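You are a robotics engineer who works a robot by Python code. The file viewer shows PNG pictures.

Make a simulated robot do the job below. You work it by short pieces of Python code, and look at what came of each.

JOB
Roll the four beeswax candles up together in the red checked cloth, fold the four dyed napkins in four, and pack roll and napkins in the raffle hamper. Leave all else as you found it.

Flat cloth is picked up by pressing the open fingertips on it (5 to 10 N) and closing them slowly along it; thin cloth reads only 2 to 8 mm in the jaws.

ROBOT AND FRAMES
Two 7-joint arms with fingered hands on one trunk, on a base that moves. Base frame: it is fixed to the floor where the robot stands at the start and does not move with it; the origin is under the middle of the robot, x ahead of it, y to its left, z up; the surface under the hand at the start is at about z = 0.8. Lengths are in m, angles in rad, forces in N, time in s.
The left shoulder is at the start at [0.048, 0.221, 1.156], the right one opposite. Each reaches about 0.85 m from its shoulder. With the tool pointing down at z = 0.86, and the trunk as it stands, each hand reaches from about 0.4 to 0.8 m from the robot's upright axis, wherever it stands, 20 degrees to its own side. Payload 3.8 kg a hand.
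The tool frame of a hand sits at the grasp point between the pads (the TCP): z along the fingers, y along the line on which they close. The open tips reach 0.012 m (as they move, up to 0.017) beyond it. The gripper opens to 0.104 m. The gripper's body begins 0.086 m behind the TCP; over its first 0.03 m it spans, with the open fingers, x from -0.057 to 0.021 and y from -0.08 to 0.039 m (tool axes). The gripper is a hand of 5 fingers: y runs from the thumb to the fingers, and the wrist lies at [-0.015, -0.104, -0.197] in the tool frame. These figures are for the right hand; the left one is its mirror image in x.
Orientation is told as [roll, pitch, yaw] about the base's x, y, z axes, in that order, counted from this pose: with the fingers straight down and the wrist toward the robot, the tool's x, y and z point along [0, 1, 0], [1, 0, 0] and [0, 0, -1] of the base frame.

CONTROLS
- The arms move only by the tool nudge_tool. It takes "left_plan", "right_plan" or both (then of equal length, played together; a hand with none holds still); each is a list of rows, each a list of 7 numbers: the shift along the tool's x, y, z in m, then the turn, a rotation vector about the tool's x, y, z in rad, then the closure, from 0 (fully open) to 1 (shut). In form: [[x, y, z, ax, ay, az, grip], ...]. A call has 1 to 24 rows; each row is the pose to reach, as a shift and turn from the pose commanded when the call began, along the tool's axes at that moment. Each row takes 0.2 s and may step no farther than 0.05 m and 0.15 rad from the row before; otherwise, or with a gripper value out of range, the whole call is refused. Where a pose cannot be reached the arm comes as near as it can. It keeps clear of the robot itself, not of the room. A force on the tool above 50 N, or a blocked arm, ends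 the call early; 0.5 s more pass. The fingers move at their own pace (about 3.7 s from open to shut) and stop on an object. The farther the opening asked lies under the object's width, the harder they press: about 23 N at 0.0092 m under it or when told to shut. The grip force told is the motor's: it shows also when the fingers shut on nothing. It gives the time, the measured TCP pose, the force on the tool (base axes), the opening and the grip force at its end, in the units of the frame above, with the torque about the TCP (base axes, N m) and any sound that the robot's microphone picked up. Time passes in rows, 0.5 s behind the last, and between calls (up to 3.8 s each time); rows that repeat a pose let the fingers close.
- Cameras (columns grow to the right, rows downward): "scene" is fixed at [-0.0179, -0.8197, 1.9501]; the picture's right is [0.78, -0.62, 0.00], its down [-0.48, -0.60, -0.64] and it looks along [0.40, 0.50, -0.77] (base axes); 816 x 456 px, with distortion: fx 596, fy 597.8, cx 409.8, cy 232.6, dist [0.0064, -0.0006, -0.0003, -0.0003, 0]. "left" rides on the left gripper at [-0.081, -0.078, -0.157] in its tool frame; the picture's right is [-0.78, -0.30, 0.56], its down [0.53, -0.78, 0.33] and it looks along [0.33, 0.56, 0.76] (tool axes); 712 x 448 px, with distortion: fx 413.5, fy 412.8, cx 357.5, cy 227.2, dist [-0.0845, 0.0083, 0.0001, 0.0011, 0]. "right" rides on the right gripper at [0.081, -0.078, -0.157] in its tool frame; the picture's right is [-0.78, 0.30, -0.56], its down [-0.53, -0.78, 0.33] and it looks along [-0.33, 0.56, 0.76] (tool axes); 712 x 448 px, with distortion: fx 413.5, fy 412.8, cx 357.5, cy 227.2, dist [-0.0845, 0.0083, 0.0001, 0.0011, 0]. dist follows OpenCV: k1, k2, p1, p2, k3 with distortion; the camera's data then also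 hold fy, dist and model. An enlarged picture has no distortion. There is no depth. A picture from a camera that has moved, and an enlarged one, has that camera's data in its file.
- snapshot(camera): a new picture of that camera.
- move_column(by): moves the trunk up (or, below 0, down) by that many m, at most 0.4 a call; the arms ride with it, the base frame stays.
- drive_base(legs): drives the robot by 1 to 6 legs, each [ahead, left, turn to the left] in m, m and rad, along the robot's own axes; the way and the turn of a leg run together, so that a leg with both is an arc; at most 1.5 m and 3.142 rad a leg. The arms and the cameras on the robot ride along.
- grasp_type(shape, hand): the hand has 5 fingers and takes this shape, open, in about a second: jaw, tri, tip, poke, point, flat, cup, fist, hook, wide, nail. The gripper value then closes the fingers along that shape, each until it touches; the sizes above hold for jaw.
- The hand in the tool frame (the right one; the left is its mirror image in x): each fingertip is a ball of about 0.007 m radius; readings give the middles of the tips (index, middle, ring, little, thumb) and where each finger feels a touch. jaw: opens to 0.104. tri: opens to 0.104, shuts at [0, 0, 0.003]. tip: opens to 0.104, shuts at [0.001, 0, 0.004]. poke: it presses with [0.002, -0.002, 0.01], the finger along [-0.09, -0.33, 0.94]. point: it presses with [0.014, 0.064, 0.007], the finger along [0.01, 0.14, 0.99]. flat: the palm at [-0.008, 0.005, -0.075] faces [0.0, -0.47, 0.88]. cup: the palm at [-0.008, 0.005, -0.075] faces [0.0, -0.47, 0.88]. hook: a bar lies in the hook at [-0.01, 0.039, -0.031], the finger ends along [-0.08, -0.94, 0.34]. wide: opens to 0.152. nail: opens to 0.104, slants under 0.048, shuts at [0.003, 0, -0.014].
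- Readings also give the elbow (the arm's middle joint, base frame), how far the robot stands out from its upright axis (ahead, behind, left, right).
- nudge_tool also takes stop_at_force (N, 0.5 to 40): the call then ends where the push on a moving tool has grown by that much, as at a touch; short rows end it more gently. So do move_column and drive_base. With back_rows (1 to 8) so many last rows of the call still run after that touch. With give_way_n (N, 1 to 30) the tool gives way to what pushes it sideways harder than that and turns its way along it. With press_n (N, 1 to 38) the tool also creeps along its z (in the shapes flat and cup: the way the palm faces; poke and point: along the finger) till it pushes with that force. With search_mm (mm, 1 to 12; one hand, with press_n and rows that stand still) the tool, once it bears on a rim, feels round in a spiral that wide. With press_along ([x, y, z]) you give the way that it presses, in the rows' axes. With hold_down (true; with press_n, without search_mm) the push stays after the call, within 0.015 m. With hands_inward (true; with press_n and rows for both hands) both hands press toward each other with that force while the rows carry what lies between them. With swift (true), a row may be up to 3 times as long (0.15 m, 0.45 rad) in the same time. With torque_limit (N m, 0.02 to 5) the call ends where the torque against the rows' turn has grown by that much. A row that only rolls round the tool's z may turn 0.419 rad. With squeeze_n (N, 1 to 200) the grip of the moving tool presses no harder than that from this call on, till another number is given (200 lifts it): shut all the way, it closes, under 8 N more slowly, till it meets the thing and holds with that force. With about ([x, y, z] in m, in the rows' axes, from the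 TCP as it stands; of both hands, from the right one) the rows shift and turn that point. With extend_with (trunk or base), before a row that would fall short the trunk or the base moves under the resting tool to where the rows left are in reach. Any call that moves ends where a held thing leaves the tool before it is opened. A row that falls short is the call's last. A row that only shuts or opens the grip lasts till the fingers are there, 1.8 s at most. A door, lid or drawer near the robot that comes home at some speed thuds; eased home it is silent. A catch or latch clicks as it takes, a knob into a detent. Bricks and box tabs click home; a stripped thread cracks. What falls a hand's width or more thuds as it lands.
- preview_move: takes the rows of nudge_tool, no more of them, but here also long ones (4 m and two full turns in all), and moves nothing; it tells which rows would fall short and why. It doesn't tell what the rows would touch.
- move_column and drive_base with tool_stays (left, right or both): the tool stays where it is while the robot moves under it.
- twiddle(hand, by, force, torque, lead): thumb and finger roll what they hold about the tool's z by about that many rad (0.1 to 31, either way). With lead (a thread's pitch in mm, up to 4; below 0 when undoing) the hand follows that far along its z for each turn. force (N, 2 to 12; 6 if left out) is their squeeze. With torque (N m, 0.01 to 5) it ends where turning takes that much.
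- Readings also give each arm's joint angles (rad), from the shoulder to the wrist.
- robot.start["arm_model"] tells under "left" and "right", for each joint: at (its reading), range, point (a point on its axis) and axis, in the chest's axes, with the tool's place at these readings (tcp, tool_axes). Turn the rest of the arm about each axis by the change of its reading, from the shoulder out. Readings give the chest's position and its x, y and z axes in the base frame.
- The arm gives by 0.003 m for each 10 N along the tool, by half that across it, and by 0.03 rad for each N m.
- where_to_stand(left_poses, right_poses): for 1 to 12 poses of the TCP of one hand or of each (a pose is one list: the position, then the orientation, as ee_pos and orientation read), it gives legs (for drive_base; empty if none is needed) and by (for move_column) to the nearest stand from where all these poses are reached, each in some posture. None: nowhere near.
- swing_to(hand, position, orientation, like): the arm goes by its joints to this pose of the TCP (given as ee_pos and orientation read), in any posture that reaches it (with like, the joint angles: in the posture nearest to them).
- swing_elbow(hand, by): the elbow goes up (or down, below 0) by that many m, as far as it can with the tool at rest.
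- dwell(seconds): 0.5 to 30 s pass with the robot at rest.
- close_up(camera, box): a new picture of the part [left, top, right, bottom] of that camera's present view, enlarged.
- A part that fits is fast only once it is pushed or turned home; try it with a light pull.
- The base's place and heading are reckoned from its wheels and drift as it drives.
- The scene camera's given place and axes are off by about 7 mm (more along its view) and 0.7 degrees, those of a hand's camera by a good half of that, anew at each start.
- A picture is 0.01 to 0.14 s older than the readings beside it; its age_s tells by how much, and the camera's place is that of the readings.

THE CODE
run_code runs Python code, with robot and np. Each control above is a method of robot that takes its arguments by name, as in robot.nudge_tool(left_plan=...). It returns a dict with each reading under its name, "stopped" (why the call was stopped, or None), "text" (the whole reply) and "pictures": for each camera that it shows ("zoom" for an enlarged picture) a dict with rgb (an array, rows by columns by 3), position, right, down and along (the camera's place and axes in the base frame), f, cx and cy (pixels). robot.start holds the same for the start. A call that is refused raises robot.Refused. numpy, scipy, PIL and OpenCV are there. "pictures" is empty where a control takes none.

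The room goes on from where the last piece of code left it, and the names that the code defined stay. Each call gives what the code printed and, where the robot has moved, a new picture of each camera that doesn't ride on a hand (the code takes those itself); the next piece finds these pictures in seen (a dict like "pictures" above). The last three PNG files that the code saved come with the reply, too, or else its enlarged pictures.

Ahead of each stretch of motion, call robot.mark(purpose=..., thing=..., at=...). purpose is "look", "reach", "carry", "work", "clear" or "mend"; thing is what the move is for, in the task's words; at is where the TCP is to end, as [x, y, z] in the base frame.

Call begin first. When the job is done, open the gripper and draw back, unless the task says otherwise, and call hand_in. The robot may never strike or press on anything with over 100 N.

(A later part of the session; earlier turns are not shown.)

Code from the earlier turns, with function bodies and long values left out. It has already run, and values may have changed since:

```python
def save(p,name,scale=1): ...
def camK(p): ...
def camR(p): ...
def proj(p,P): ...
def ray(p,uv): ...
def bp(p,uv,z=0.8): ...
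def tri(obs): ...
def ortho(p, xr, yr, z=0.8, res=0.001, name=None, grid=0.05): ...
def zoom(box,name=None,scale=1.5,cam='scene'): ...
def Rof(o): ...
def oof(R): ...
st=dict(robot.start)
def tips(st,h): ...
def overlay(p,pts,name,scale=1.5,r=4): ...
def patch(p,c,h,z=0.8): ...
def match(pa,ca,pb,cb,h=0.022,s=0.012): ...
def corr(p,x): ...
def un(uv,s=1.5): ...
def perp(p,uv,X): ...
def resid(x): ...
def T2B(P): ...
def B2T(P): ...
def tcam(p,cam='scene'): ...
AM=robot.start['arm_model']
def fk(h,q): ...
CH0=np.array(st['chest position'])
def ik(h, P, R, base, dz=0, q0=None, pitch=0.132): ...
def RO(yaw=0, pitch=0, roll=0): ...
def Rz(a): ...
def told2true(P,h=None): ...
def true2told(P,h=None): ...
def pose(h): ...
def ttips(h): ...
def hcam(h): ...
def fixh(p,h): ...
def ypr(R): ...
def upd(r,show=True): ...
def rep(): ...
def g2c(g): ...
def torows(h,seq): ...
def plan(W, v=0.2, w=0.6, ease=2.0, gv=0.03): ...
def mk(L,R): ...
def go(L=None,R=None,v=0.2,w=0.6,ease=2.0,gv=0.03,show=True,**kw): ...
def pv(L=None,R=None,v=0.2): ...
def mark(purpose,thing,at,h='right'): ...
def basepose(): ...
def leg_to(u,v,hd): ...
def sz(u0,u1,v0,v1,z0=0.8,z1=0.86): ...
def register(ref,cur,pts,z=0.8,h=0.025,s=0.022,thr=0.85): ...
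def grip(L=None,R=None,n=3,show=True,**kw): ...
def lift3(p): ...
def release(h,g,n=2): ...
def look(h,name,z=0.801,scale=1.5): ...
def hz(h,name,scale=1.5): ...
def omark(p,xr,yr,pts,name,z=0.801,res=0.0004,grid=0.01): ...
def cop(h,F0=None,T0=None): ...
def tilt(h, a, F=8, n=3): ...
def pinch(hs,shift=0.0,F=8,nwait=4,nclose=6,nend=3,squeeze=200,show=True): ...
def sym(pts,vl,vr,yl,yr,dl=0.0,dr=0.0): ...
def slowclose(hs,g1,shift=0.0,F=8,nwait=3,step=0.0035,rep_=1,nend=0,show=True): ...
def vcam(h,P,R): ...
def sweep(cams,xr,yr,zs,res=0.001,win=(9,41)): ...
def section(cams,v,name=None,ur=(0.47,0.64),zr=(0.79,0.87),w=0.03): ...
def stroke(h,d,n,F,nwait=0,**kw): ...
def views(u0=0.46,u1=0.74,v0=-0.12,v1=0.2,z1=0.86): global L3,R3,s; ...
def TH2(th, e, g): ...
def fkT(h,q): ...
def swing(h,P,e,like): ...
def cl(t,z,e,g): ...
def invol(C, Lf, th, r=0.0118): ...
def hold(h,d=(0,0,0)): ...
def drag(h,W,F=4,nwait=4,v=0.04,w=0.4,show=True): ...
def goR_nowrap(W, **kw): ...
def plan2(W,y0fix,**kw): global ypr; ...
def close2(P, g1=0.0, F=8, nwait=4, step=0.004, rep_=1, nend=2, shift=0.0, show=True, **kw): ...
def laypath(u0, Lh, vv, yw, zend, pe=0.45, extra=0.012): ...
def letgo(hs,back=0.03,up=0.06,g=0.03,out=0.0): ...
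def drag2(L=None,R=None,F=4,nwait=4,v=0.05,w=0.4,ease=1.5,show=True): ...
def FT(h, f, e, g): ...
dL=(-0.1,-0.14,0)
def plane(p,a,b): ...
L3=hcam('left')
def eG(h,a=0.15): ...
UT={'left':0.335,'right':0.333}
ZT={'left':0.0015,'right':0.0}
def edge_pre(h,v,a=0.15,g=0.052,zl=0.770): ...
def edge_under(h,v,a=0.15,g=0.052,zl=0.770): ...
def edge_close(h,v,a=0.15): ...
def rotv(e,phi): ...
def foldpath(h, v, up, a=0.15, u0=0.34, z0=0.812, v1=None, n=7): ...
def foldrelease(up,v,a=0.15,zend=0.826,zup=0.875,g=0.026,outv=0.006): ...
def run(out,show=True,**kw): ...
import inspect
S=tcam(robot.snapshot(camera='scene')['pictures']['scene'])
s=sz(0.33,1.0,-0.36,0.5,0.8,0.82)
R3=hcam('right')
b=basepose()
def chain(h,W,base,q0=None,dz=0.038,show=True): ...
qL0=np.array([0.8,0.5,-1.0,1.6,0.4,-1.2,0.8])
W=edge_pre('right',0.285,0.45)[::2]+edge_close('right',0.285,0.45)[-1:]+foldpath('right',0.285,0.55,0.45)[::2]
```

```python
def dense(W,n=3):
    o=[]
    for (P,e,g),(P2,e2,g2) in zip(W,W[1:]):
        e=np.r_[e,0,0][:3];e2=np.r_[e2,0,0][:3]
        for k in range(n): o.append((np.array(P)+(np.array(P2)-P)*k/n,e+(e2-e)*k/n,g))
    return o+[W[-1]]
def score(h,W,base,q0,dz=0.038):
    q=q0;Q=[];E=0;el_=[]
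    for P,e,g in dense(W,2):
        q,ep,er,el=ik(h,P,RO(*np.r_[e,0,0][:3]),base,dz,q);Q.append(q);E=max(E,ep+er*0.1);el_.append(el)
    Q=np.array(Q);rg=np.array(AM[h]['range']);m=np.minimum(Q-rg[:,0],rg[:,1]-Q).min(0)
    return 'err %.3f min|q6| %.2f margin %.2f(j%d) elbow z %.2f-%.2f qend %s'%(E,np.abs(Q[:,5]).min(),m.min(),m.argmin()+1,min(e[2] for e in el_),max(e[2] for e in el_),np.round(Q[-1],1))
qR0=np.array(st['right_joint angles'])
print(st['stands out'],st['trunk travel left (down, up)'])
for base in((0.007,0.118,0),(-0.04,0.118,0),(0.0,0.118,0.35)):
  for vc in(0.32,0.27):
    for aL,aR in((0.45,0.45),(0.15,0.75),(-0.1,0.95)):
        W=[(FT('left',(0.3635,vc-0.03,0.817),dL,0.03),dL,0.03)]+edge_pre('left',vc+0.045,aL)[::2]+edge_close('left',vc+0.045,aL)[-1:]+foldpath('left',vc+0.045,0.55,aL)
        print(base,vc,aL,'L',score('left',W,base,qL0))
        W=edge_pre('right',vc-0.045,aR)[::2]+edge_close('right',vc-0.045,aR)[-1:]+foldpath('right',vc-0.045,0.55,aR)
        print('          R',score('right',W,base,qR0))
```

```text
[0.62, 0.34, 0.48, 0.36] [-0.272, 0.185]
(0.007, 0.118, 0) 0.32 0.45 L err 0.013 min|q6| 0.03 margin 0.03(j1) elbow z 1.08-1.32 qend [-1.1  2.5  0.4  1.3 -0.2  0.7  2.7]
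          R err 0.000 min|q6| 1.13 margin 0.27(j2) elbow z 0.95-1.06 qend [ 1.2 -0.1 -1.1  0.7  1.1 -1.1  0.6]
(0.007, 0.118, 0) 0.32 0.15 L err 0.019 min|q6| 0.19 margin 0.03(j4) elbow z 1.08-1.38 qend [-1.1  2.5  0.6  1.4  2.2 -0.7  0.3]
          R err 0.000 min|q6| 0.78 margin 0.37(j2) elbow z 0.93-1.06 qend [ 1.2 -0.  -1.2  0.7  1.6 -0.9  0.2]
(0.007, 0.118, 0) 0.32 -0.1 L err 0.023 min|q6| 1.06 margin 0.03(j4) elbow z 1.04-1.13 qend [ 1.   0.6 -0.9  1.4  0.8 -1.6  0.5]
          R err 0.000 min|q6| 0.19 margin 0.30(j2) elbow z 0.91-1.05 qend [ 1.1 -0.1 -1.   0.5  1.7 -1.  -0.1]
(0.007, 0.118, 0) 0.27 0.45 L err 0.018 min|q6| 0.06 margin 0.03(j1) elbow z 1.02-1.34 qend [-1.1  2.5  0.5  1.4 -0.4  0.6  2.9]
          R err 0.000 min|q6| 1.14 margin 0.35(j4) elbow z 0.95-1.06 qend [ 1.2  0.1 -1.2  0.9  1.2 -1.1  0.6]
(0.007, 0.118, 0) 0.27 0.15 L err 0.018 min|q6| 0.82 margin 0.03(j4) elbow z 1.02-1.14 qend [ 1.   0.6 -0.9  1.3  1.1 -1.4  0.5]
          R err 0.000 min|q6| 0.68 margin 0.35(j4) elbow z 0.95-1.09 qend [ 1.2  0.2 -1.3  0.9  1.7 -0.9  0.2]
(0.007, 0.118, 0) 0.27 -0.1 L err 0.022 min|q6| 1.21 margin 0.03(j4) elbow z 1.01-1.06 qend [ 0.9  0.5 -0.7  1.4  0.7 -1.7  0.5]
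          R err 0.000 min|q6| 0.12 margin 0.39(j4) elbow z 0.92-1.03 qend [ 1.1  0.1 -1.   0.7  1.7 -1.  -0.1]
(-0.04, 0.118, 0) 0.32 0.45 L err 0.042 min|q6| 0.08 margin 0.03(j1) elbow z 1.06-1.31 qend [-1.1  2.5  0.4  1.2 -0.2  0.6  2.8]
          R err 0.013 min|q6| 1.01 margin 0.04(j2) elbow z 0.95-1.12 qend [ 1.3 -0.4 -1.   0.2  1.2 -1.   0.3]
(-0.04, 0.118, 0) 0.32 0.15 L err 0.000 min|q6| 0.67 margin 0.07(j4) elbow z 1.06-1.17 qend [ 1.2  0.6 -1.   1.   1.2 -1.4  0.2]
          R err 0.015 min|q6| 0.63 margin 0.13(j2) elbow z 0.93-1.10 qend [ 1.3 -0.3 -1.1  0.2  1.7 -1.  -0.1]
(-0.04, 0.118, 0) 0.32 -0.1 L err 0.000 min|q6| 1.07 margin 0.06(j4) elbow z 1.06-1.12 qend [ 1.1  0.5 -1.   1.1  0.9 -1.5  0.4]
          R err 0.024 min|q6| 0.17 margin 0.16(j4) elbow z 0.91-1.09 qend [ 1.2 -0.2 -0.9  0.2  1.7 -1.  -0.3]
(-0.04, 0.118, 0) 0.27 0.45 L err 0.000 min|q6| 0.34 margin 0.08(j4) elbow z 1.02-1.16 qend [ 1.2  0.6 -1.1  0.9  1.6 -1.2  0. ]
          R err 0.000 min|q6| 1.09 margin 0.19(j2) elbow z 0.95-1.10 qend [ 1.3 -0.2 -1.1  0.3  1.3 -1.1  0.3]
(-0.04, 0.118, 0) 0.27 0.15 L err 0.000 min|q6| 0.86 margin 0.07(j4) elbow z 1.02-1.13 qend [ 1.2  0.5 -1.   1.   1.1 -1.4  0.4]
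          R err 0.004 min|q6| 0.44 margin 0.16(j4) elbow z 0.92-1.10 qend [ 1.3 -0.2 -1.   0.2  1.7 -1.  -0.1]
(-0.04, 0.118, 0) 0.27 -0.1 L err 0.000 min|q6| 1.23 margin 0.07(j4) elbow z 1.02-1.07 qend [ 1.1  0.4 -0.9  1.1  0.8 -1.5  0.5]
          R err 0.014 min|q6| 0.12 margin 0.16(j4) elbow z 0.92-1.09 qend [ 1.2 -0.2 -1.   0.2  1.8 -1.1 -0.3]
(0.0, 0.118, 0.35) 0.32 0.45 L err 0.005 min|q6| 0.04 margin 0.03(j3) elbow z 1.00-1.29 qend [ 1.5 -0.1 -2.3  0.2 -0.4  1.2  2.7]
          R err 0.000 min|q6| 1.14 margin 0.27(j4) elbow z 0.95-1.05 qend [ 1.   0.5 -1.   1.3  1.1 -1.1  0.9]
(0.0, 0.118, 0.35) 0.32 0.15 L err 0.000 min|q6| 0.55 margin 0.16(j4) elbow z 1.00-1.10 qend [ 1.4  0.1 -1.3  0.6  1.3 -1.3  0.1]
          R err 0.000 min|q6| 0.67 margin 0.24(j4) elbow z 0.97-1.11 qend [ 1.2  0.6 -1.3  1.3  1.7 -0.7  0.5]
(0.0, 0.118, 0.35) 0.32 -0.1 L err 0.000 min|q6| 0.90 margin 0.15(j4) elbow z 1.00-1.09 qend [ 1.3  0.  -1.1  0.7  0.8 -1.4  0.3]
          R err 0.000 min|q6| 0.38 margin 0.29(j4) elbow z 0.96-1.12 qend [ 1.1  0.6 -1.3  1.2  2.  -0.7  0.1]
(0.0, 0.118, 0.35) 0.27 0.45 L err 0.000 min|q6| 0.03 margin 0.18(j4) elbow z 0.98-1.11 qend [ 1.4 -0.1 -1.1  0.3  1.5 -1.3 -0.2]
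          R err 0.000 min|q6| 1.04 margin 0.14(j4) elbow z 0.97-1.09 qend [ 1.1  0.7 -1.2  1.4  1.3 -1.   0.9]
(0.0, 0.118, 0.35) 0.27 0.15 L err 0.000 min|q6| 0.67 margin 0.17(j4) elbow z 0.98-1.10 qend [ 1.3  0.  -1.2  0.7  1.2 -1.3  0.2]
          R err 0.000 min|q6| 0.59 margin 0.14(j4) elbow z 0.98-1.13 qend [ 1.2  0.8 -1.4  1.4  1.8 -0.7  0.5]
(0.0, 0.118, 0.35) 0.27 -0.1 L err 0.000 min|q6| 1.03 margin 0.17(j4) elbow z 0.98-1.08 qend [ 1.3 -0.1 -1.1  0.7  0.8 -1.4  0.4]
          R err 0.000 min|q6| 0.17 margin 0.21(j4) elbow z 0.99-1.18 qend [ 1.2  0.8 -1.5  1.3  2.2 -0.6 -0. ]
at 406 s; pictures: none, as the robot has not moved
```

```python
for base,dz in(((0.007,0.118,0),0.038),((0.007,0.118,0),0.07),((-0.02,0.112,0.12),0.038),((-0.02,0.118,0.0),0.038)):
  for vc in(0.30,):
    for aL,aR in((0.05,0.7),(0.15,0.62)):
        W=[(FT('left',(0.3635,vc-0.03,0.817),dL,0.03),dL,0.03)]+edge_pre('left',vc+0.045,aL)+edge_close('left',vc+0.045,aL)[-1:]+foldpath('left',vc+0.045,0.55,aL)
        print(base,dz,vc,aL,'L',score('left',W,base,qL0,dz))
        W=edge_pre('right',vc-0.045,aR)[::2]+edge_close('right',vc-0.045,aR)[-1:]+foldpath('right',vc-0.045,0.55,aR)
        print('          R',score('right',W,base,qR0,dz))
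vc=0.3
W=[(FT('left',(0.3635,vc-0.03,0.817),dL,0.03),dL,0.03)]+edge_pre('left',vc+0.045,0.05)+edge_close('left',vc+0.045,0.05)[-1:]+foldpath('left',vc+0.045,0.55,0.05)
chain('left',dense(W,2),(0.007,0.118,0),qL0);
```

```text
(0.007, 0.118, 0) 0.038 0.3 0.05 L err 0.021 min|q6| 0.88 margin 0.03(j4) elbow z 1.05-1.16 qend [ 1.   0.7 -0.9  1.4  1.  -1.5  0.5]
          R err 0.000 min|q6| 0.83 margin 0.41(j4) elbow z 0.94-1.06 qend [ 1.2  0.  -1.2  0.8  1.5 -1.   0.3]
(0.007, 0.118, 0) 0.038 0.3 0.15 L err 0.020 min|q6| 0.71 margin 0.03(j4) elbow z 1.05-1.19 qend [ 1.   0.7 -0.8  1.3  1.1 -1.4  0.4]
          R err 0.000 min|q6| 0.96 margin 0.41(j4) elbow z 0.94-1.06 qend [ 1.2  0.  -1.2  0.8  1.4 -1.   0.4]
(0.007, 0.118, 0) 0.07 0.3 0.05 L err 0.000 min|q6| 0.94 margin 0.04(j4) elbow z 1.08-1.18 qend [ 1.   0.7 -1.   1.3  1.  -1.4  0.5]
          R err 0.000 min|q6| 0.74 margin 0.39(j2) elbow z 0.96-1.09 qend [ 1.2 -0.  -1.2  0.7  1.6 -0.9  0.2]
(0.007, 0.118, 0) 0.07 0.3 0.15 L err 0.000 min|q6| 0.76 margin 0.06(j4) elbow z 1.08-1.20 qend [ 1.   0.7 -1.   1.3  1.1 -1.3  0.4]
          R err 0.000 min|q6| 0.86 margin 0.38(j2) elbow z 0.97-1.09 qend [ 1.2 -0.  -1.2  0.7  1.5 -0.9  0.3]
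(-0.02, 0.112, 0.12) 0.038 0.3 0.05 L err 0.000 min|q6| 0.88 margin 0.08(j4) elbow z 1.02-1.11 qend [ 1.2  0.4 -1.1  1.   1.  -1.4  0.3]
          R err 0.000 min|q6| 0.81 margin 0.41(j4) elbow z 0.95-1.07 qend [ 1.2  0.1 -1.2  0.8  1.6 -1.   0.3]
(-0.02, 0.112, 0.12) 0.038 0.3 0.15 L err 0.000 min|q6| 0.72 margin 0.08(j4) elbow z 1.02-1.12 qend [ 1.2  0.4 -1.1  1.   1.2 -1.3  0.3]
          R err 0.000 min|q6| 0.91 margin 0.41(j4) elbow z 0.95-1.07 qend [ 1.2  0.1 -1.2  0.8  1.5 -1.   0.4]
(-0.02, 0.118, 0.0) 0.038 0.3 0.05 L err 0.005 min|q6| 0.94 margin 0.03(j4) elbow z 1.05-1.14 qend [ 1.1  0.6 -0.9  1.2  1.  -1.5  0.4]
          R err 0.000 min|q6| 0.79 margin 0.28(j2) elbow z 0.94-1.08 qend [ 1.2 -0.1 -1.2  0.5  1.6 -1.   0.1]
(-0.02, 0.118, 0.0) 0.038 0.3 0.15 L err 0.004 min|q6| 0.75 margin 0.03(j4) elbow z 1.05-1.17 qend [ 1.1  0.6 -0.9  1.2  1.1 -1.4  0.3]
          R err 0.000 min|q6| 0.91 margin 0.28(j2) elbow z 0.95-1.08 qend [ 1.3 -0.1 -1.2  0.5  1.5 -1.   0.2]
[0.342 0.269 0.824] [ 0.49  1.1  -1.    2.44  0.39 -1.34  1.14] err 0.000 0.000 elbow [0.12 0.59 1.05]
[0.335 0.307 0.83 ] [-0.01  1.3  -0.87  2.48 -0.44 -1.02  1.55] err 0.018 0.026 elbow [0.06 0.61 1.09]
[0.328 0.344 0.836] [-0.17  1.4  -1.01  2.4  -1.21 -1.19  2.07] err 0.000 0.000 elbow [0.05 0.62 1.12]
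[0.324 0.344 0.822] [-0.18  1.35 -1.03  2.34 -1.29 -1.2   2.11] err 0.000 0.000 elbow [0.04 0.62 1.1 ]
[0.321 0.344 0.808] [-0.18  1.29 -1.05  2.26 -1.37 -1.21  2.15] err 0.000 0.000 elbow [0.04 0.61 1.09]
[0.324 0.344 0.802] [-0.18  1.27 -1.05  2.24 -1.38 -1.2   2.15] err 0.000 0.000 elbow [0.04 0.61 1.08]
[0.327 0.344 0.795] [-0.17  1.25 -1.05  2.21 -1.38 -1.18  2.16] err 0.000 0.000 elbow [0.04 0.61 1.08]
[0.333 0.344 0.805] [-0.16  1.28 -1.03  2.24 -1.35 -1.18  2.14] err 0.000 0.000 elbow [0.04 0.61 1.09]
[0.339 0.345 0.815] [-0.15  1.3  -1.02  2.27 -1.32 -1.17  2.13] err 0.000 0.000 elbow [0.04 0.61 1.09]
[0.35  0.345 0.832] [-0.12  1.37 -0.98  2.36 -1.17 -1.13  2.07] err 0.000 0.000 elbow [0.05 0.62 1.11]
[0.361 0.345 0.848] [-0.08  1.43 -0.94  2.44 -1.   -1.1   2.  ] err 0.000 0.000 elbow [0.06 0.63 1.13]
[0.383 0.345 0.872] [-0.01  1.49 -0.8   2.48 -0.64 -0.97  1.86] err 0.011 0.026 elbow [0.07 0.63 1.15]
[0.404 0.345 0.895] [ 0.25  1.51 -0.77  2.48 -0.05 -0.88  1.55] err 0.017 0.029 elbow [0.08 0.63 1.16]
[0.425 0.345 0.906] [ 0.4   1.45 -0.7   2.48  0.37 -1.    1.27] err 0.000 0.000 elbow [0.09 0.63 1.15]
[0.445 0.345 0.916] [ 0.56  1.3  -0.68  2.35  0.69 -1.15  1.01] err 0.000 0.000 elbow [0.12 0.62 1.12]
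[0.466 0.345 0.908] [ 0.69  1.14 -0.71  2.18  0.84 -1.29  0.85] err 0.000 0.000 elbow [0.15 0.6  1.09]
[0.488 0.345 0.9  ] [ 0.8   1.   -0.75  1.98  0.93 -1.42  0.73] err 0.000 0.000 elbow [0.18 0.57 1.07]
[0.506 0.345 0.883] [ 0.87  0.89 -0.79  1.8   0.97 -1.48  0.65] err 0.000 0.000 elbow [0.21 0.55 1.06]
[0.524 0.345 0.867] [ 0.94  0.78 -0.83  1.6   0.99 -1.53  0.57] err 0.000 0.000 elbow [0.23 0.53 1.05]
[0.534 0.345 0.855] [ 0.96  0.74 -0.84  1.51  0.99 -1.52  0.53] err 0.000 0.000 elbow [0.24 0.52 1.05]
[0.544 0.345 0.844] [ 0.98  0.69 -0.86  1.42  0.98 -1.52  0.49] err 0.000 0.000 elbow [0.25 0.51 1.05]
[0.548 0.345 0.837] [ 0.99  0.67 -0.86  1.39  0.98 -1.5   0.48] err 0.000 0.000 elbow [0.25 0.5  1.05]
[0.551 0.345 0.83 ] [ 0.99  0.66 -0.87  1.36  0.97 -1.48  0.47] err 0.000 0.000 elbow [0.25 0.5  1.05]
at 406 s; pictures: none, as the robot has not moved
```

```python
BB=(-0.025,0.112,0.13)
def strip_pt(C,th,s_,t_): # strip frame: s along +v, t along +u at th=0
    return np.array(C)+(Rz(th)@np.array([t_,s_,0]))[:2]
C0=np.array([0.5075,0.3195]);C1=np.array([0.447,0.31])
cL=(0.083,-0.028);cR=(-0.093,0.033)
yL0=-1.35;yR0=-0.1
def turnW(C0,C1,cL,cR,yL0,yR0,ang=np.pi/2,n=6,th0=0):
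    L=[];R=[]
    for k in range(n+1):
        f=k/n;C=C0+(C1-C0)*f;th=ang*f
        eL=(yL0+th,-0.14,0);eR=(yR0+th,-0.14,0)
        L.append((FT('left',(*strip_pt(C,th0+th,*cL),0.817),eL,0.03),eL,0.03));R.append((FT('right',(*strip_pt(C,th0+th,*cR),0.814),eR,0.03),eR,0.03))
    return L,R
TL,TR=turnW(C0,C1,cL,cR,yL0,yR0)
QL=chain('left',TL,BB,qL0);QR=chain('right',TR,BB,qR0)
# clearances of hand parts
def parts(h,P,e):
    R=RO(*np.r_[e,0,0][:3]);m=1 if h=='right' else -1
    return np.array([P+R@np.array([m*x,y,z]) for x,y,z in((0.081,-0.078,-0.157),(-0.015,-0.104,-0.197),(-0.018,-0.02,-0.1),(0,0,0),(-0.02,0.03,-0.05))])
for l,r,ql,qr in zip(TL,TR,QL,QR):
    a=parts('left',l[0],l[1]);c=parts('right',r[0],r[1]);D=np.linalg.norm(a[:,None]-c[None],axis=2);print(D.min().round(3),np.unravel_index(D.argmin(),D.shape))
pv(L=[((0.53,0.41,0.99),(-0.12,-0.2,-0.1),0.03)])
```

```text
[0.472 0.423 0.824] [ 0.91  0.74 -0.78  1.31  1.46 -1.39 -1.19] err 0.000 0.000 elbow [0.14 0.54 1.04]
[0.436 0.409 0.824] [ 0.74  0.89 -0.73  1.61  1.39 -1.23 -0.81] err 0.000 0.000 elbow [0.1  0.57 1.04]
[0.405 0.388 0.824] [ 0.6   0.99 -0.7   1.86  1.23 -1.1  -0.39] err 0.000 0.000 elbow [0.06 0.58 1.05]
[0.379 0.363 0.824] [ 0.47  1.02 -0.66  2.05  0.97 -1.09  0.06] err 0.000 0.000 elbow [0.04 0.59 1.04]
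[0.36  0.334 0.824] [ 0.39  0.96 -0.65  2.18  0.69 -1.2   0.46] err 0.000 0.000 elbow [0.03 0.57 1.02]
[0.348 0.304 0.824] [ 0.35  0.83 -0.7   2.25  0.43 -1.4   0.78] err 0.000 0.000 elbow [0.04 0.55 0.99]
[0.343 0.275 0.824] [ 0.36  0.66 -0.77  2.25  0.21 -1.61  1.03] err 0.000 0.000 elbow [0.05 0.51 0.96]
[0.519 0.231 0.821] [ 1.04  0.08 -1.15  1.27  0.36 -1.49  1.25] err 0.000 0.000 elbow [ 0.29 -0.07  1.02]
[0.531 0.236 0.821] [ 1.07  0.11 -1.16  1.25  0.46 -1.34  0.98] err 0.000 0.000 elbow [ 0.29 -0.08  1.03]
[0.542 0.246 0.821] [ 1.1   0.11 -1.16  1.18  0.58 -1.21  0.69] err 0.000 0.000 elbow [ 0.3  -0.07  1.04]
[0.548 0.261 0.821] [ 1.13  0.07 -1.15  1.07  0.73 -1.1   0.35] err 0.000 0.000 elbow [ 0.3  -0.06  1.05]
[0.549 0.279 0.821] [ 1.16 -0.01 -1.12  0.91  0.89 -1.05 -0.02] err 0.000 0.000 elbow [ 0.3  -0.04  1.05]
[0.545 0.3   0.821] [ 1.21 -0.13 -1.07  0.7   1.04 -1.04 -0.42] err 0.000 0.000 elbow [ 0.3  -0.01  1.07]
[0.535 0.322 0.821] [ 1.32 -0.35 -0.97  0.27  1.17 -1.05 -0.91] err 0.000 0.000 elbow [0.29 0.05 1.11]
0.132 (np.int64(2), np.int64(0))
0.132 (np.int64(2), np.int64(0))
0.132 (np.int64(2), np.int64(0))
0.132 (np.int64(2), np.int64(0))
0.132 (np.int64(2), np.int64(0))
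0.132 (np.int64(2), np.int64(0))
0.132 (np.int64(2), np.int64(0))
4 rows; every row is in reach
left fingertips at the last pose, as now bent (base frame): [[0.657, 0.19, 0.983], [0.664, 0.205, 0.981], [0.672, 0.219, 0.983], [0.683, 0.233, 0.993], [0.624, 0.213, 0.991]]
at 406 s; pictures: scene
```

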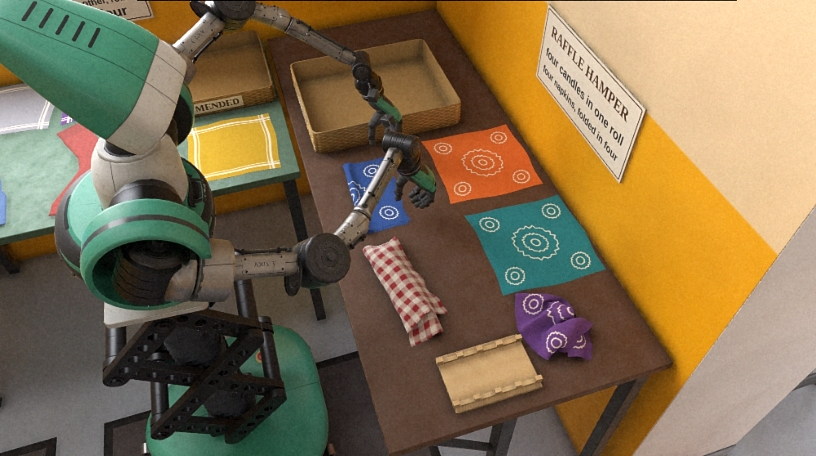

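```python
BB=(-0.02,0.115,0.15)
yL0=-1.4;yR0=-0.3
TL,TR=turnW(C0,np.array([0.447,0.305]),cL,cR,yL0,yR0)
QL=chain('left',TL[::3],BB,qL0);QR=chain('right',TR[::3],BB,qR0)
a=parts('left',*TL[0][:2]);c=parts('right',*TR[0][:2]);print(np.linalg.norm(a[:,None]-c[None],axis=2).min())
qc=np.array(st['left_joint angles']);b=basepose()
q1,_,_,_=ik('left',(0.53,0.41,0.99),RO(-0.12,-0.2,-0.1),b,0.038,qc)
q2,_,_,_=ik('left',(0.50,0.41,0.98),RO(-1.2,-0.14,0),b,0.038,QL[0]);print(q1,q2)
for f in np.linspace(0,1,11):
    P,R,pts=fkT('left',q1+(q2-q1)*f);print(np.round(P,2),np.round(R[:,2],2),'elbow',np.round(pts[3],2))
```

```text
[0.473 0.423 0.824] [ 0.95  0.73 -0.84  1.29  1.49 -1.39 -1.23] err 0.000 0.000 elbow [0.15 0.54 1.05]
[0.379 0.361 0.824] [ 0.49  0.98 -0.67  2.04  0.98 -1.11 -0.01] err 0.000 0.000 elbow [0.04 0.58 1.04]
[0.343 0.271 0.824] [ 0.39  0.65 -0.81  2.25  0.22 -1.6   1.  ] err 0.000 0.000 elbow [0.05 0.51 0.96]
[0.521 0.235 0.821] [ 1.04  0.05 -1.14  1.25  0.32 -1.6   1.43] err 0.000 0.000 elbow [ 0.29 -0.05  1.02]
[0.546 0.262 0.821] [ 1.1   0.1  -1.15  1.16  0.6  -1.19  0.63] err 0.000 0.000 elbow [ 0.31 -0.06  1.04]
[0.531 0.318 0.821] [ 1.16 -0.11 -1.04  0.79  0.99 -1.08 -0.42] err 0.000 0.000 elbow [ 0.3  -0.    1.06]
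0.12002830192983327
[-0.4445  2.3566  0.2432  1.8046  2.1022 -0.5802  0.3669] [ 0.9798  1.0848 -0.6613  1.6905  1.6276 -1.4745 -0.7521]
[0.53 0.41 1.01] [-0.17 -0.08 -0.98] elbow [0.17 0.54 1.36]
[0.51 0.47 1.03] [-0.14 -0.04 -0.99] elbow [0.14 0.57 1.35]
[0.5  0.51 1.04] [-0.13 -0.02 -0.99] elbow [0.11 0.59 1.34]
[0.48 0.54 1.04] [-0.14 -0.01 -0.99] elbow [0.08 0.61 1.31]
[0.47 0.56 1.03] [-0.14 -0.01 -0.99] elbow [0.07 0.62 1.27]
[0.46 0.56 1.02] [-0.15 -0.02 -0.99] elbow [0.06 0.63 1.24]
[0.45 0.55 1.  ] [-0.15 -0.01 -0.99] elbow [0.07 0.63 1.2 ]
[0.46 0.52 0.99] [-0.15  0.   -0.99] elbow [0.09 0.63 1.17]
[0.47 0.49 0.99] [-0.12  0.03 -0.99] elbow [0.11 0.62 1.15]
[0.48 0.45 0.99] [-0.08  0.07 -0.99] elbow [0.14 0.61 1.13]
[0.5  0.41 1.  ] [-0.01  0.13 -0.99] elbow [0.18 0.59 1.12]
at 406 s; pictures: none, as the robot has not moved
```

```python
print(st['chest position'],CH0,fkT('left',np.array(st['left_joint angles']))[0],pose('left')[0])
mark('reach','blue napkin',TL[0][0],'left')
r=go(L=[((0.53,0.40,0.97),(-0.12,-0.2,-0.1),0.03)],show=False)
upd(robot.drive_base(legs=[leg_to(*BB)]),False);print(basepose())
swing('left',TL[0][0]+[0,0.005,0.115],TL[0][1],QL[0]);print(st['left_joint angles'],st['chest position'])
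views(0.33,0.62,0.1,0.5,0.82)
```

```text
[0.0454, 0.1097, 1.2057] [ 0.0084 -0.0001  1.1656] [0.5546 0.4197 0.8785] [0.5548 0.4193 0.8833]
[-0.0225  0.1134  0.1458]
t 412.3 stopped None
  left [0.474  0.429  0.9393] ypr [-1.401 -0.138 -0.003] F [0.3 0.6 1. ] gap 0.0302 gf 0.1
  right [0.5113 0.2862 0.8798] ypr [ 0.272 -0.374  0.161] F [-0.4  0.4 -0.3] gap 0.0235 gf 0.0
[1.107, 0.773, -0.846, 1.328, 1.578, -1.555, -1.136] [0.0187, 0.1154, 1.2052]
at 412 s; pictures: scene, a.png, b.png, c.png
```

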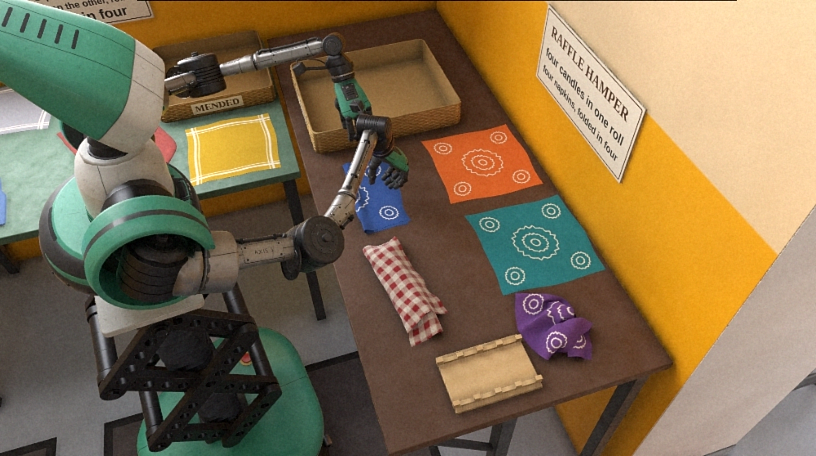

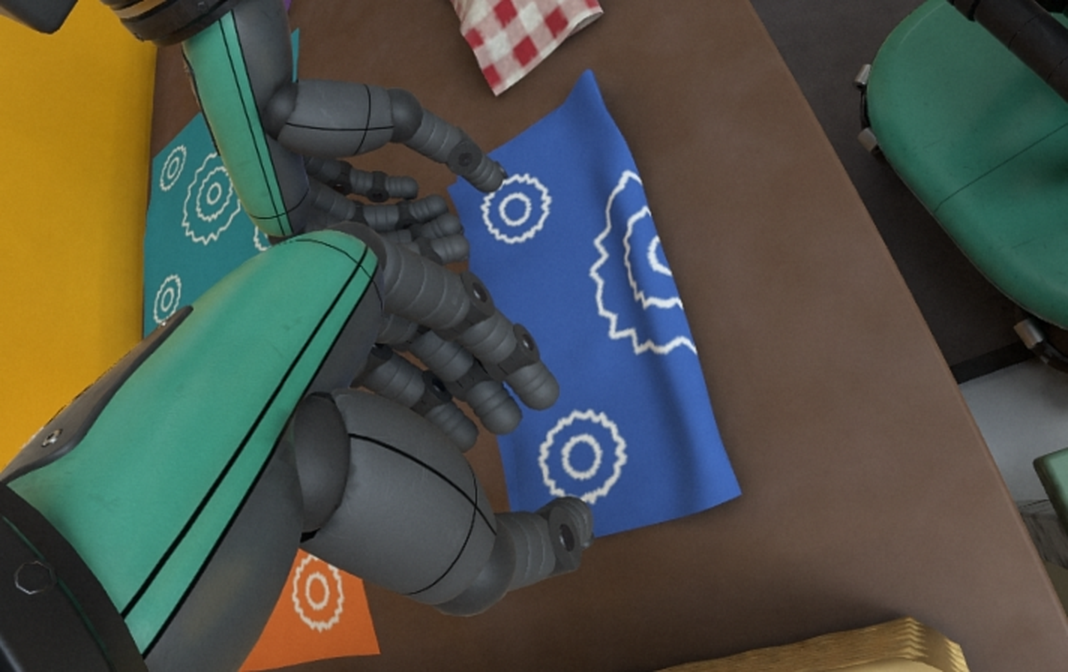

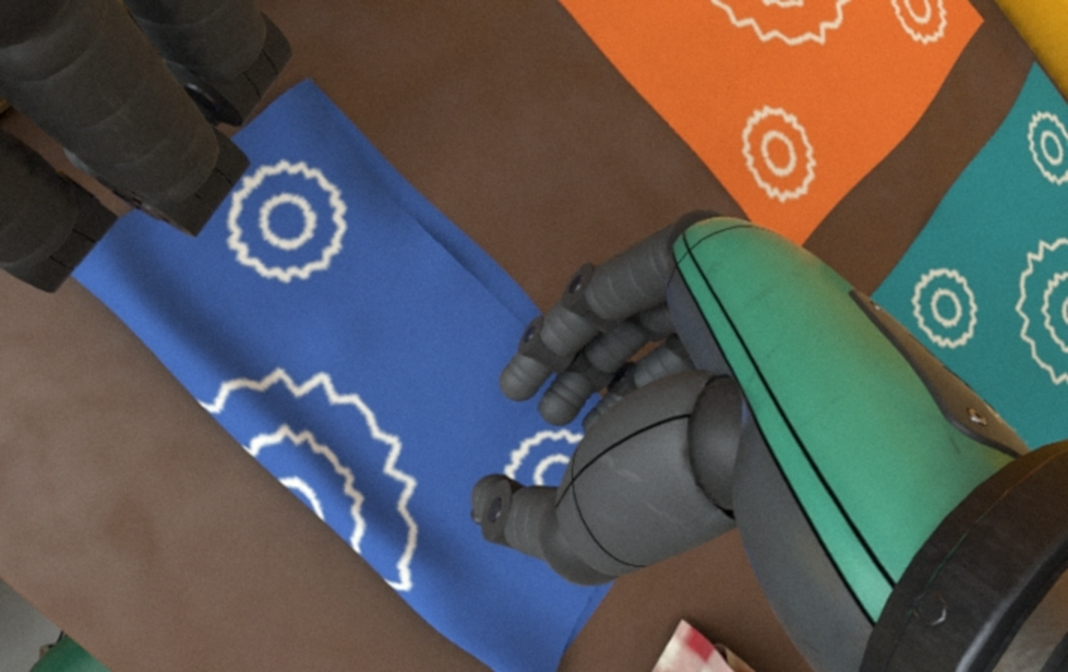

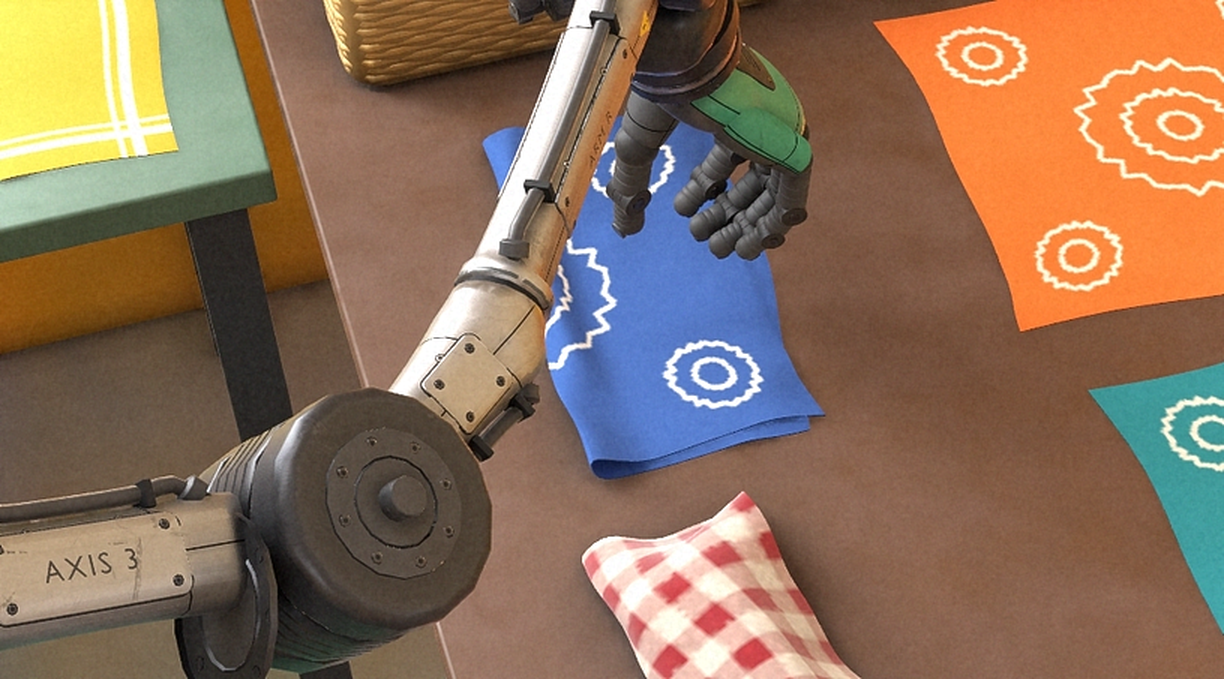

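```python
pts=[strip_pt(C0,0,*cL),strip_pt(C0,0,*cR)]+[strip_pt(C0,0,a,b_) for a in(-0.1275,0.1275) for b_ in(-0.0645,0.0645)]+[(0.344,0.3),(0.344,0.4)]
omark(L3,(0.32,0.62),(0.14,0.5),pts,'a.png',z=0.803,res=0.0005,grid=0.02)
omark(R3,(0.32,0.62),(0.14,0.5),pts,'b.png',z=0.803,res=0.0005,grid=0.02)
```

```text
at 412 s; pictures: a.png, b.png
```

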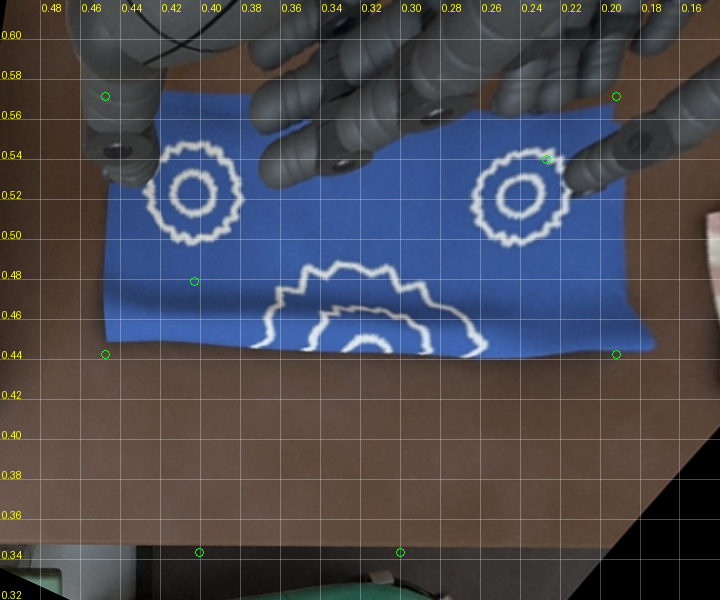

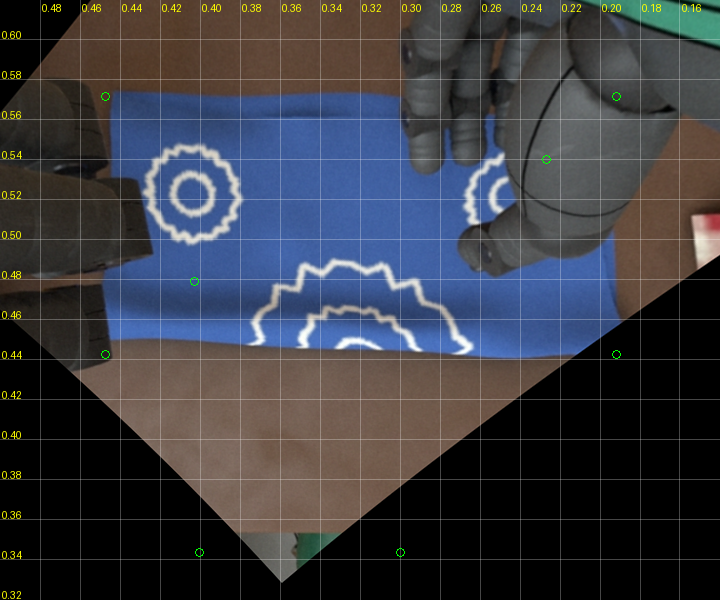

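```python
C0=np.array([0.508,0.318]);C1=np.array([0.4505,0.305]);cL=(0.085,-0.024);cR=(-0.093,0.033)
TL,TR=turnW(C0,C1,cL,cR,yL0,yR0,ang=np.pi/2+0.025,th0=-0.025)
up_=lambda w,z:(w[0]+[0,0,z],w[1],w[2])
WL=[up_(TL[0],0.05),up_(TL[0],0.002)];WR=[up_(TR[0],0.035),up_(TR[0],0.002)]
pv(L=WL+TL[1:],R=WR+TR[1:])
```

```text
26 rows; every row is in reach
left fingertips at the last pose, as now bent (base frame): [[0.442, 0.13, 0.816], [0.444, 0.147, 0.816], [0.448, 0.164, 0.82], [0.453, 0.178, 0.832], [0.399, 0.143, 0.823]]
right fingertips at the last pose, as now bent (base frame): [[0.619, 0.133, 0.812], [0.632, 0.123, 0.812], [0.646, 0.114, 0.816], [0.661, 0.107, 0.827], [0.6, 0.096, 0.819]]
at 412 s; pictures: scene
```

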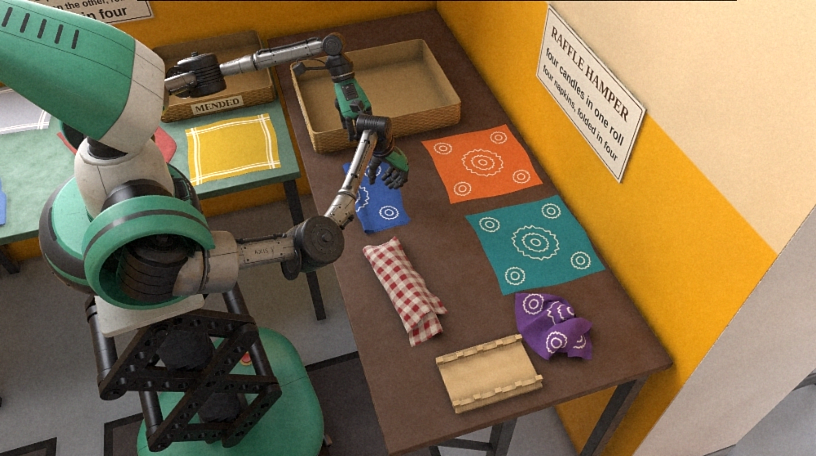

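```python
mark('reach','blue napkin',TL[0][0],'left')
r=go(WL,WR,v=[0.15,0.07],w=0.8,show=False)
if not r['stopped']:
    mark('work','blue napkin',TL[-1][0],'left')
    r=drag2(TL[1:],TR[1:],F=4,nwait=5,v=0.05,w=0.45)
views(0.3,0.62,0.14,0.48,0.82)
```

```text
t 421.8 stopped None
  left [0.3447 0.2741 0.8171] ypr [ 0.192 -0.136  0.002] F [0.9 1.5 6.2] gap 0.0297 gf 0.0
  right [0.5347 0.3172 0.814 ] ypr [ 1.295 -0.136 -0.002] F [ 0.  -0.9  4.2] gap 0.0288 gf 0.1
  | left joints allow a turn about the tool's z of: [2.967, -0.698] | right joints allow a turn about the tool's z of: [1.396, 0.0]
at 422 s; pictures: scene, a.png, b.png, c.png
```

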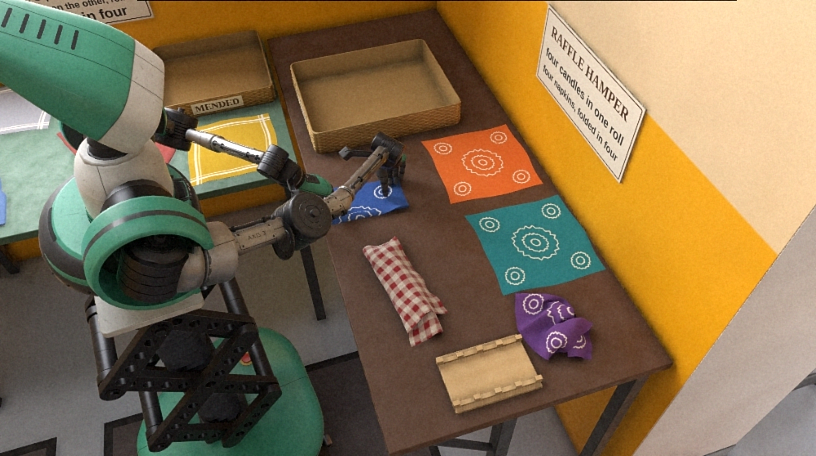

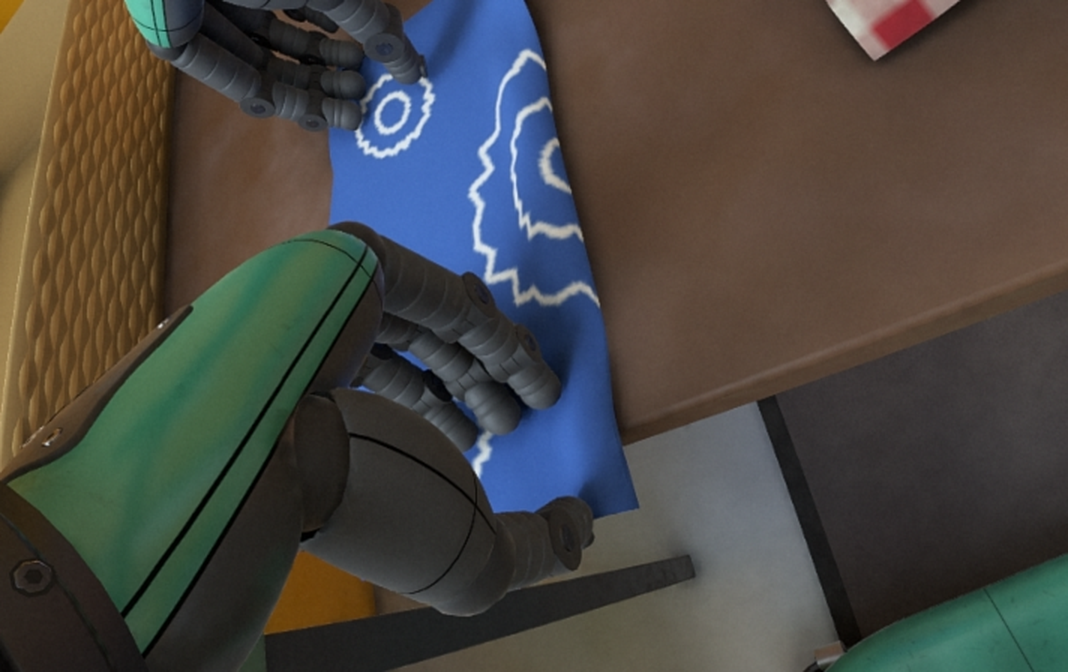

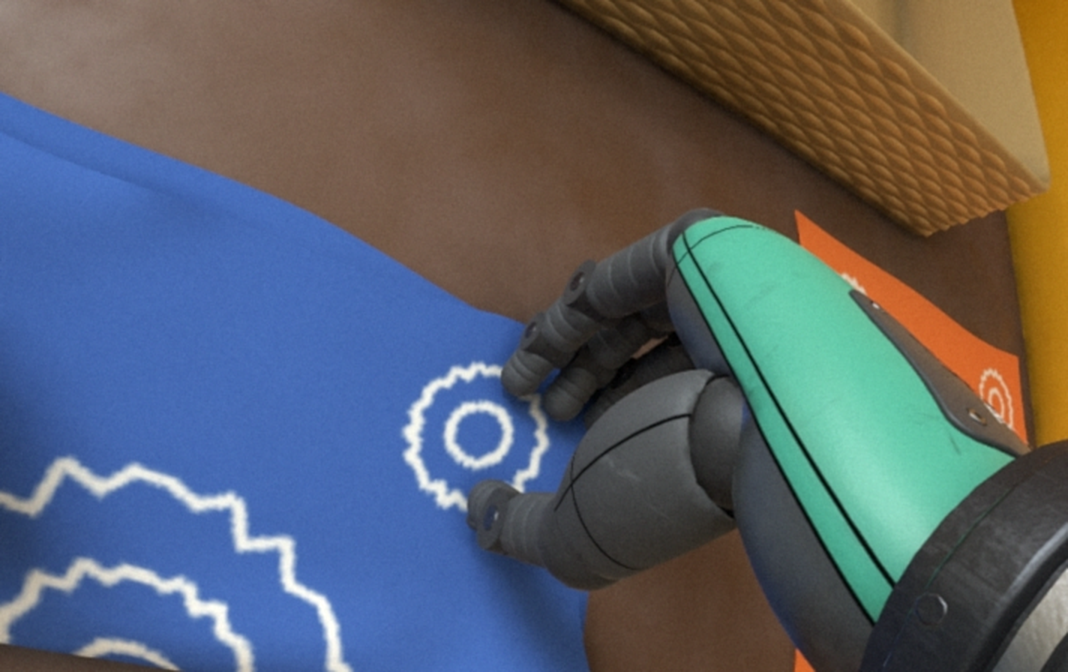

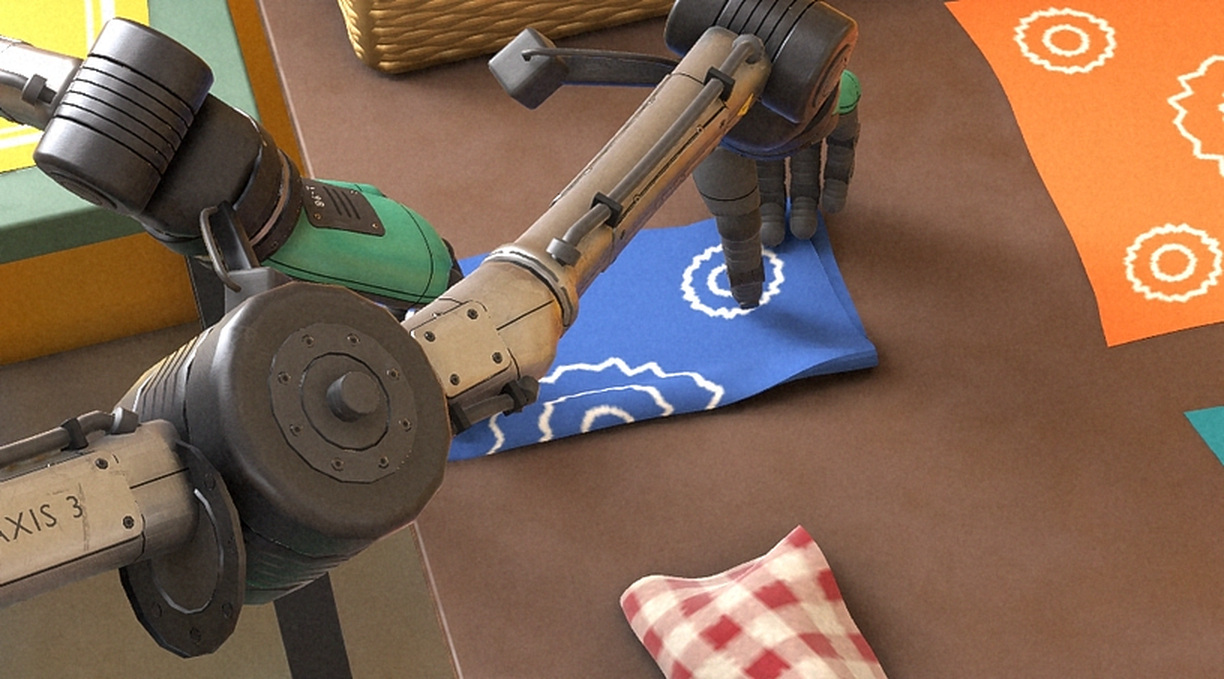

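```python
omark(L3,(0.29,0.62),(0.2,0.42),[(0.344,0.22)],'a.png',z=0.802,res=0.0004,grid=0.02)
omark(R3,(0.29,0.62),(0.2,0.42),[],'b.png',z=0.802,res=0.0004,grid=0.02)
omark(s,(0.29,0.62),(0.2,0.42),[],'c.png',z=0.802,res=0.0004,grid=0.02);print(ttips('left'),ttips('right'))
```

```text
[[0.3667 0.2721 0.8107]
 [0.3637 0.2893 0.8101]
 [0.3613 0.306  0.8136]
 [0.3618 0.3207 0.8262]
 [0.3227 0.2699 0.8182]] [[0.5345 0.3389 0.8071]
 [0.5523 0.3336 0.8066]
 [0.5682 0.3308 0.8114]
 [0.5828 0.3305 0.8221]
 [0.5285 0.295  0.8151]]
at 422 s; pictures: a.png, b.png, c.png
```

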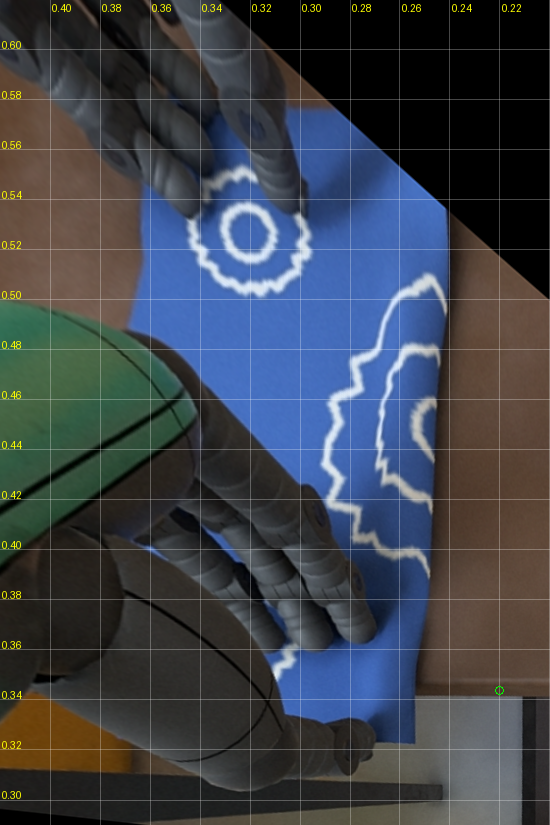

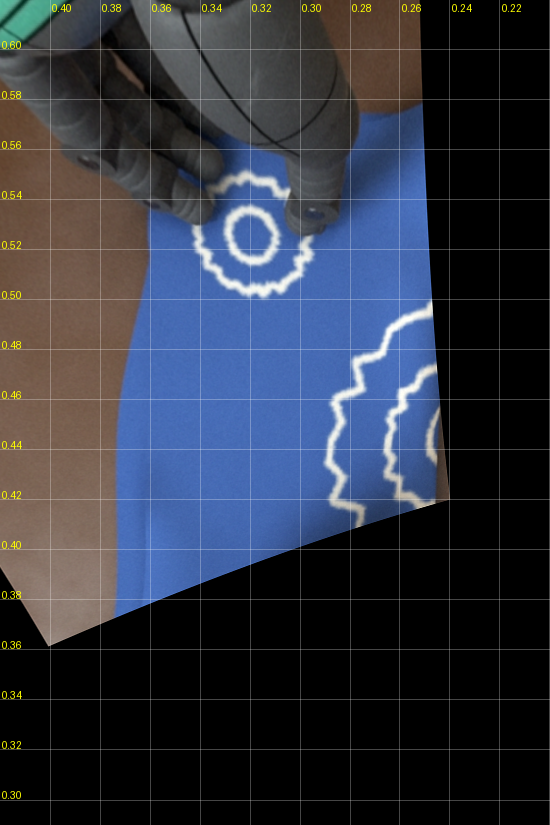

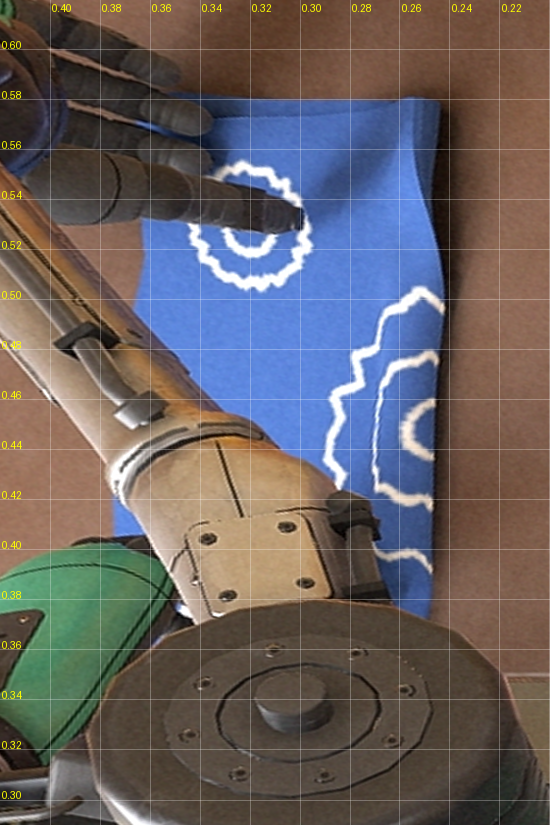

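```python
aL,aR=0.05,0.7;vL,vR=0.358,0.272
pL=edge_pre('left',vL,aL);pR=edge_pre('right',vR,aR)
WL=[(pose('left')[0]+[0,0.003,0.02],(0.17,-0.1,0),0.032),((0.335,0.33,0.852),(0.03,0.2,0),0.042),((0.33,0.352,0.848),(-0.03,0.5,0),0.05),pL[0]]
WR=[(pose('right')[0]+[-0.003,0,0.025],(1.25,-0.1,0),0.032),((0.46,0.29,0.865),(0.95,0.15,0),0.042),((0.36,0.28,0.858),(0.75,0.5,0),0.05),pR[0]]
pv(L=WL+pL[1:],R=WR+pR[1:])
```

```text
11 rows; every row is in reach
left fingertips at the last pose, as now bent (base frame): [[0.448, 0.211, 0.806], [0.455, 0.227, 0.806], [0.46, 0.243, 0.809], [0.459, 0.26, 0.819], [0.419, 0.23, 0.776]]
right fingertips at the last pose, as now bent (base frame): [[0.416, 0.17, 0.804], [0.422, 0.154, 0.804], [0.426, 0.137, 0.807], [0.425, 0.12, 0.817], [0.387, 0.152, 0.774]]
at 422 s; pictures: scene
```

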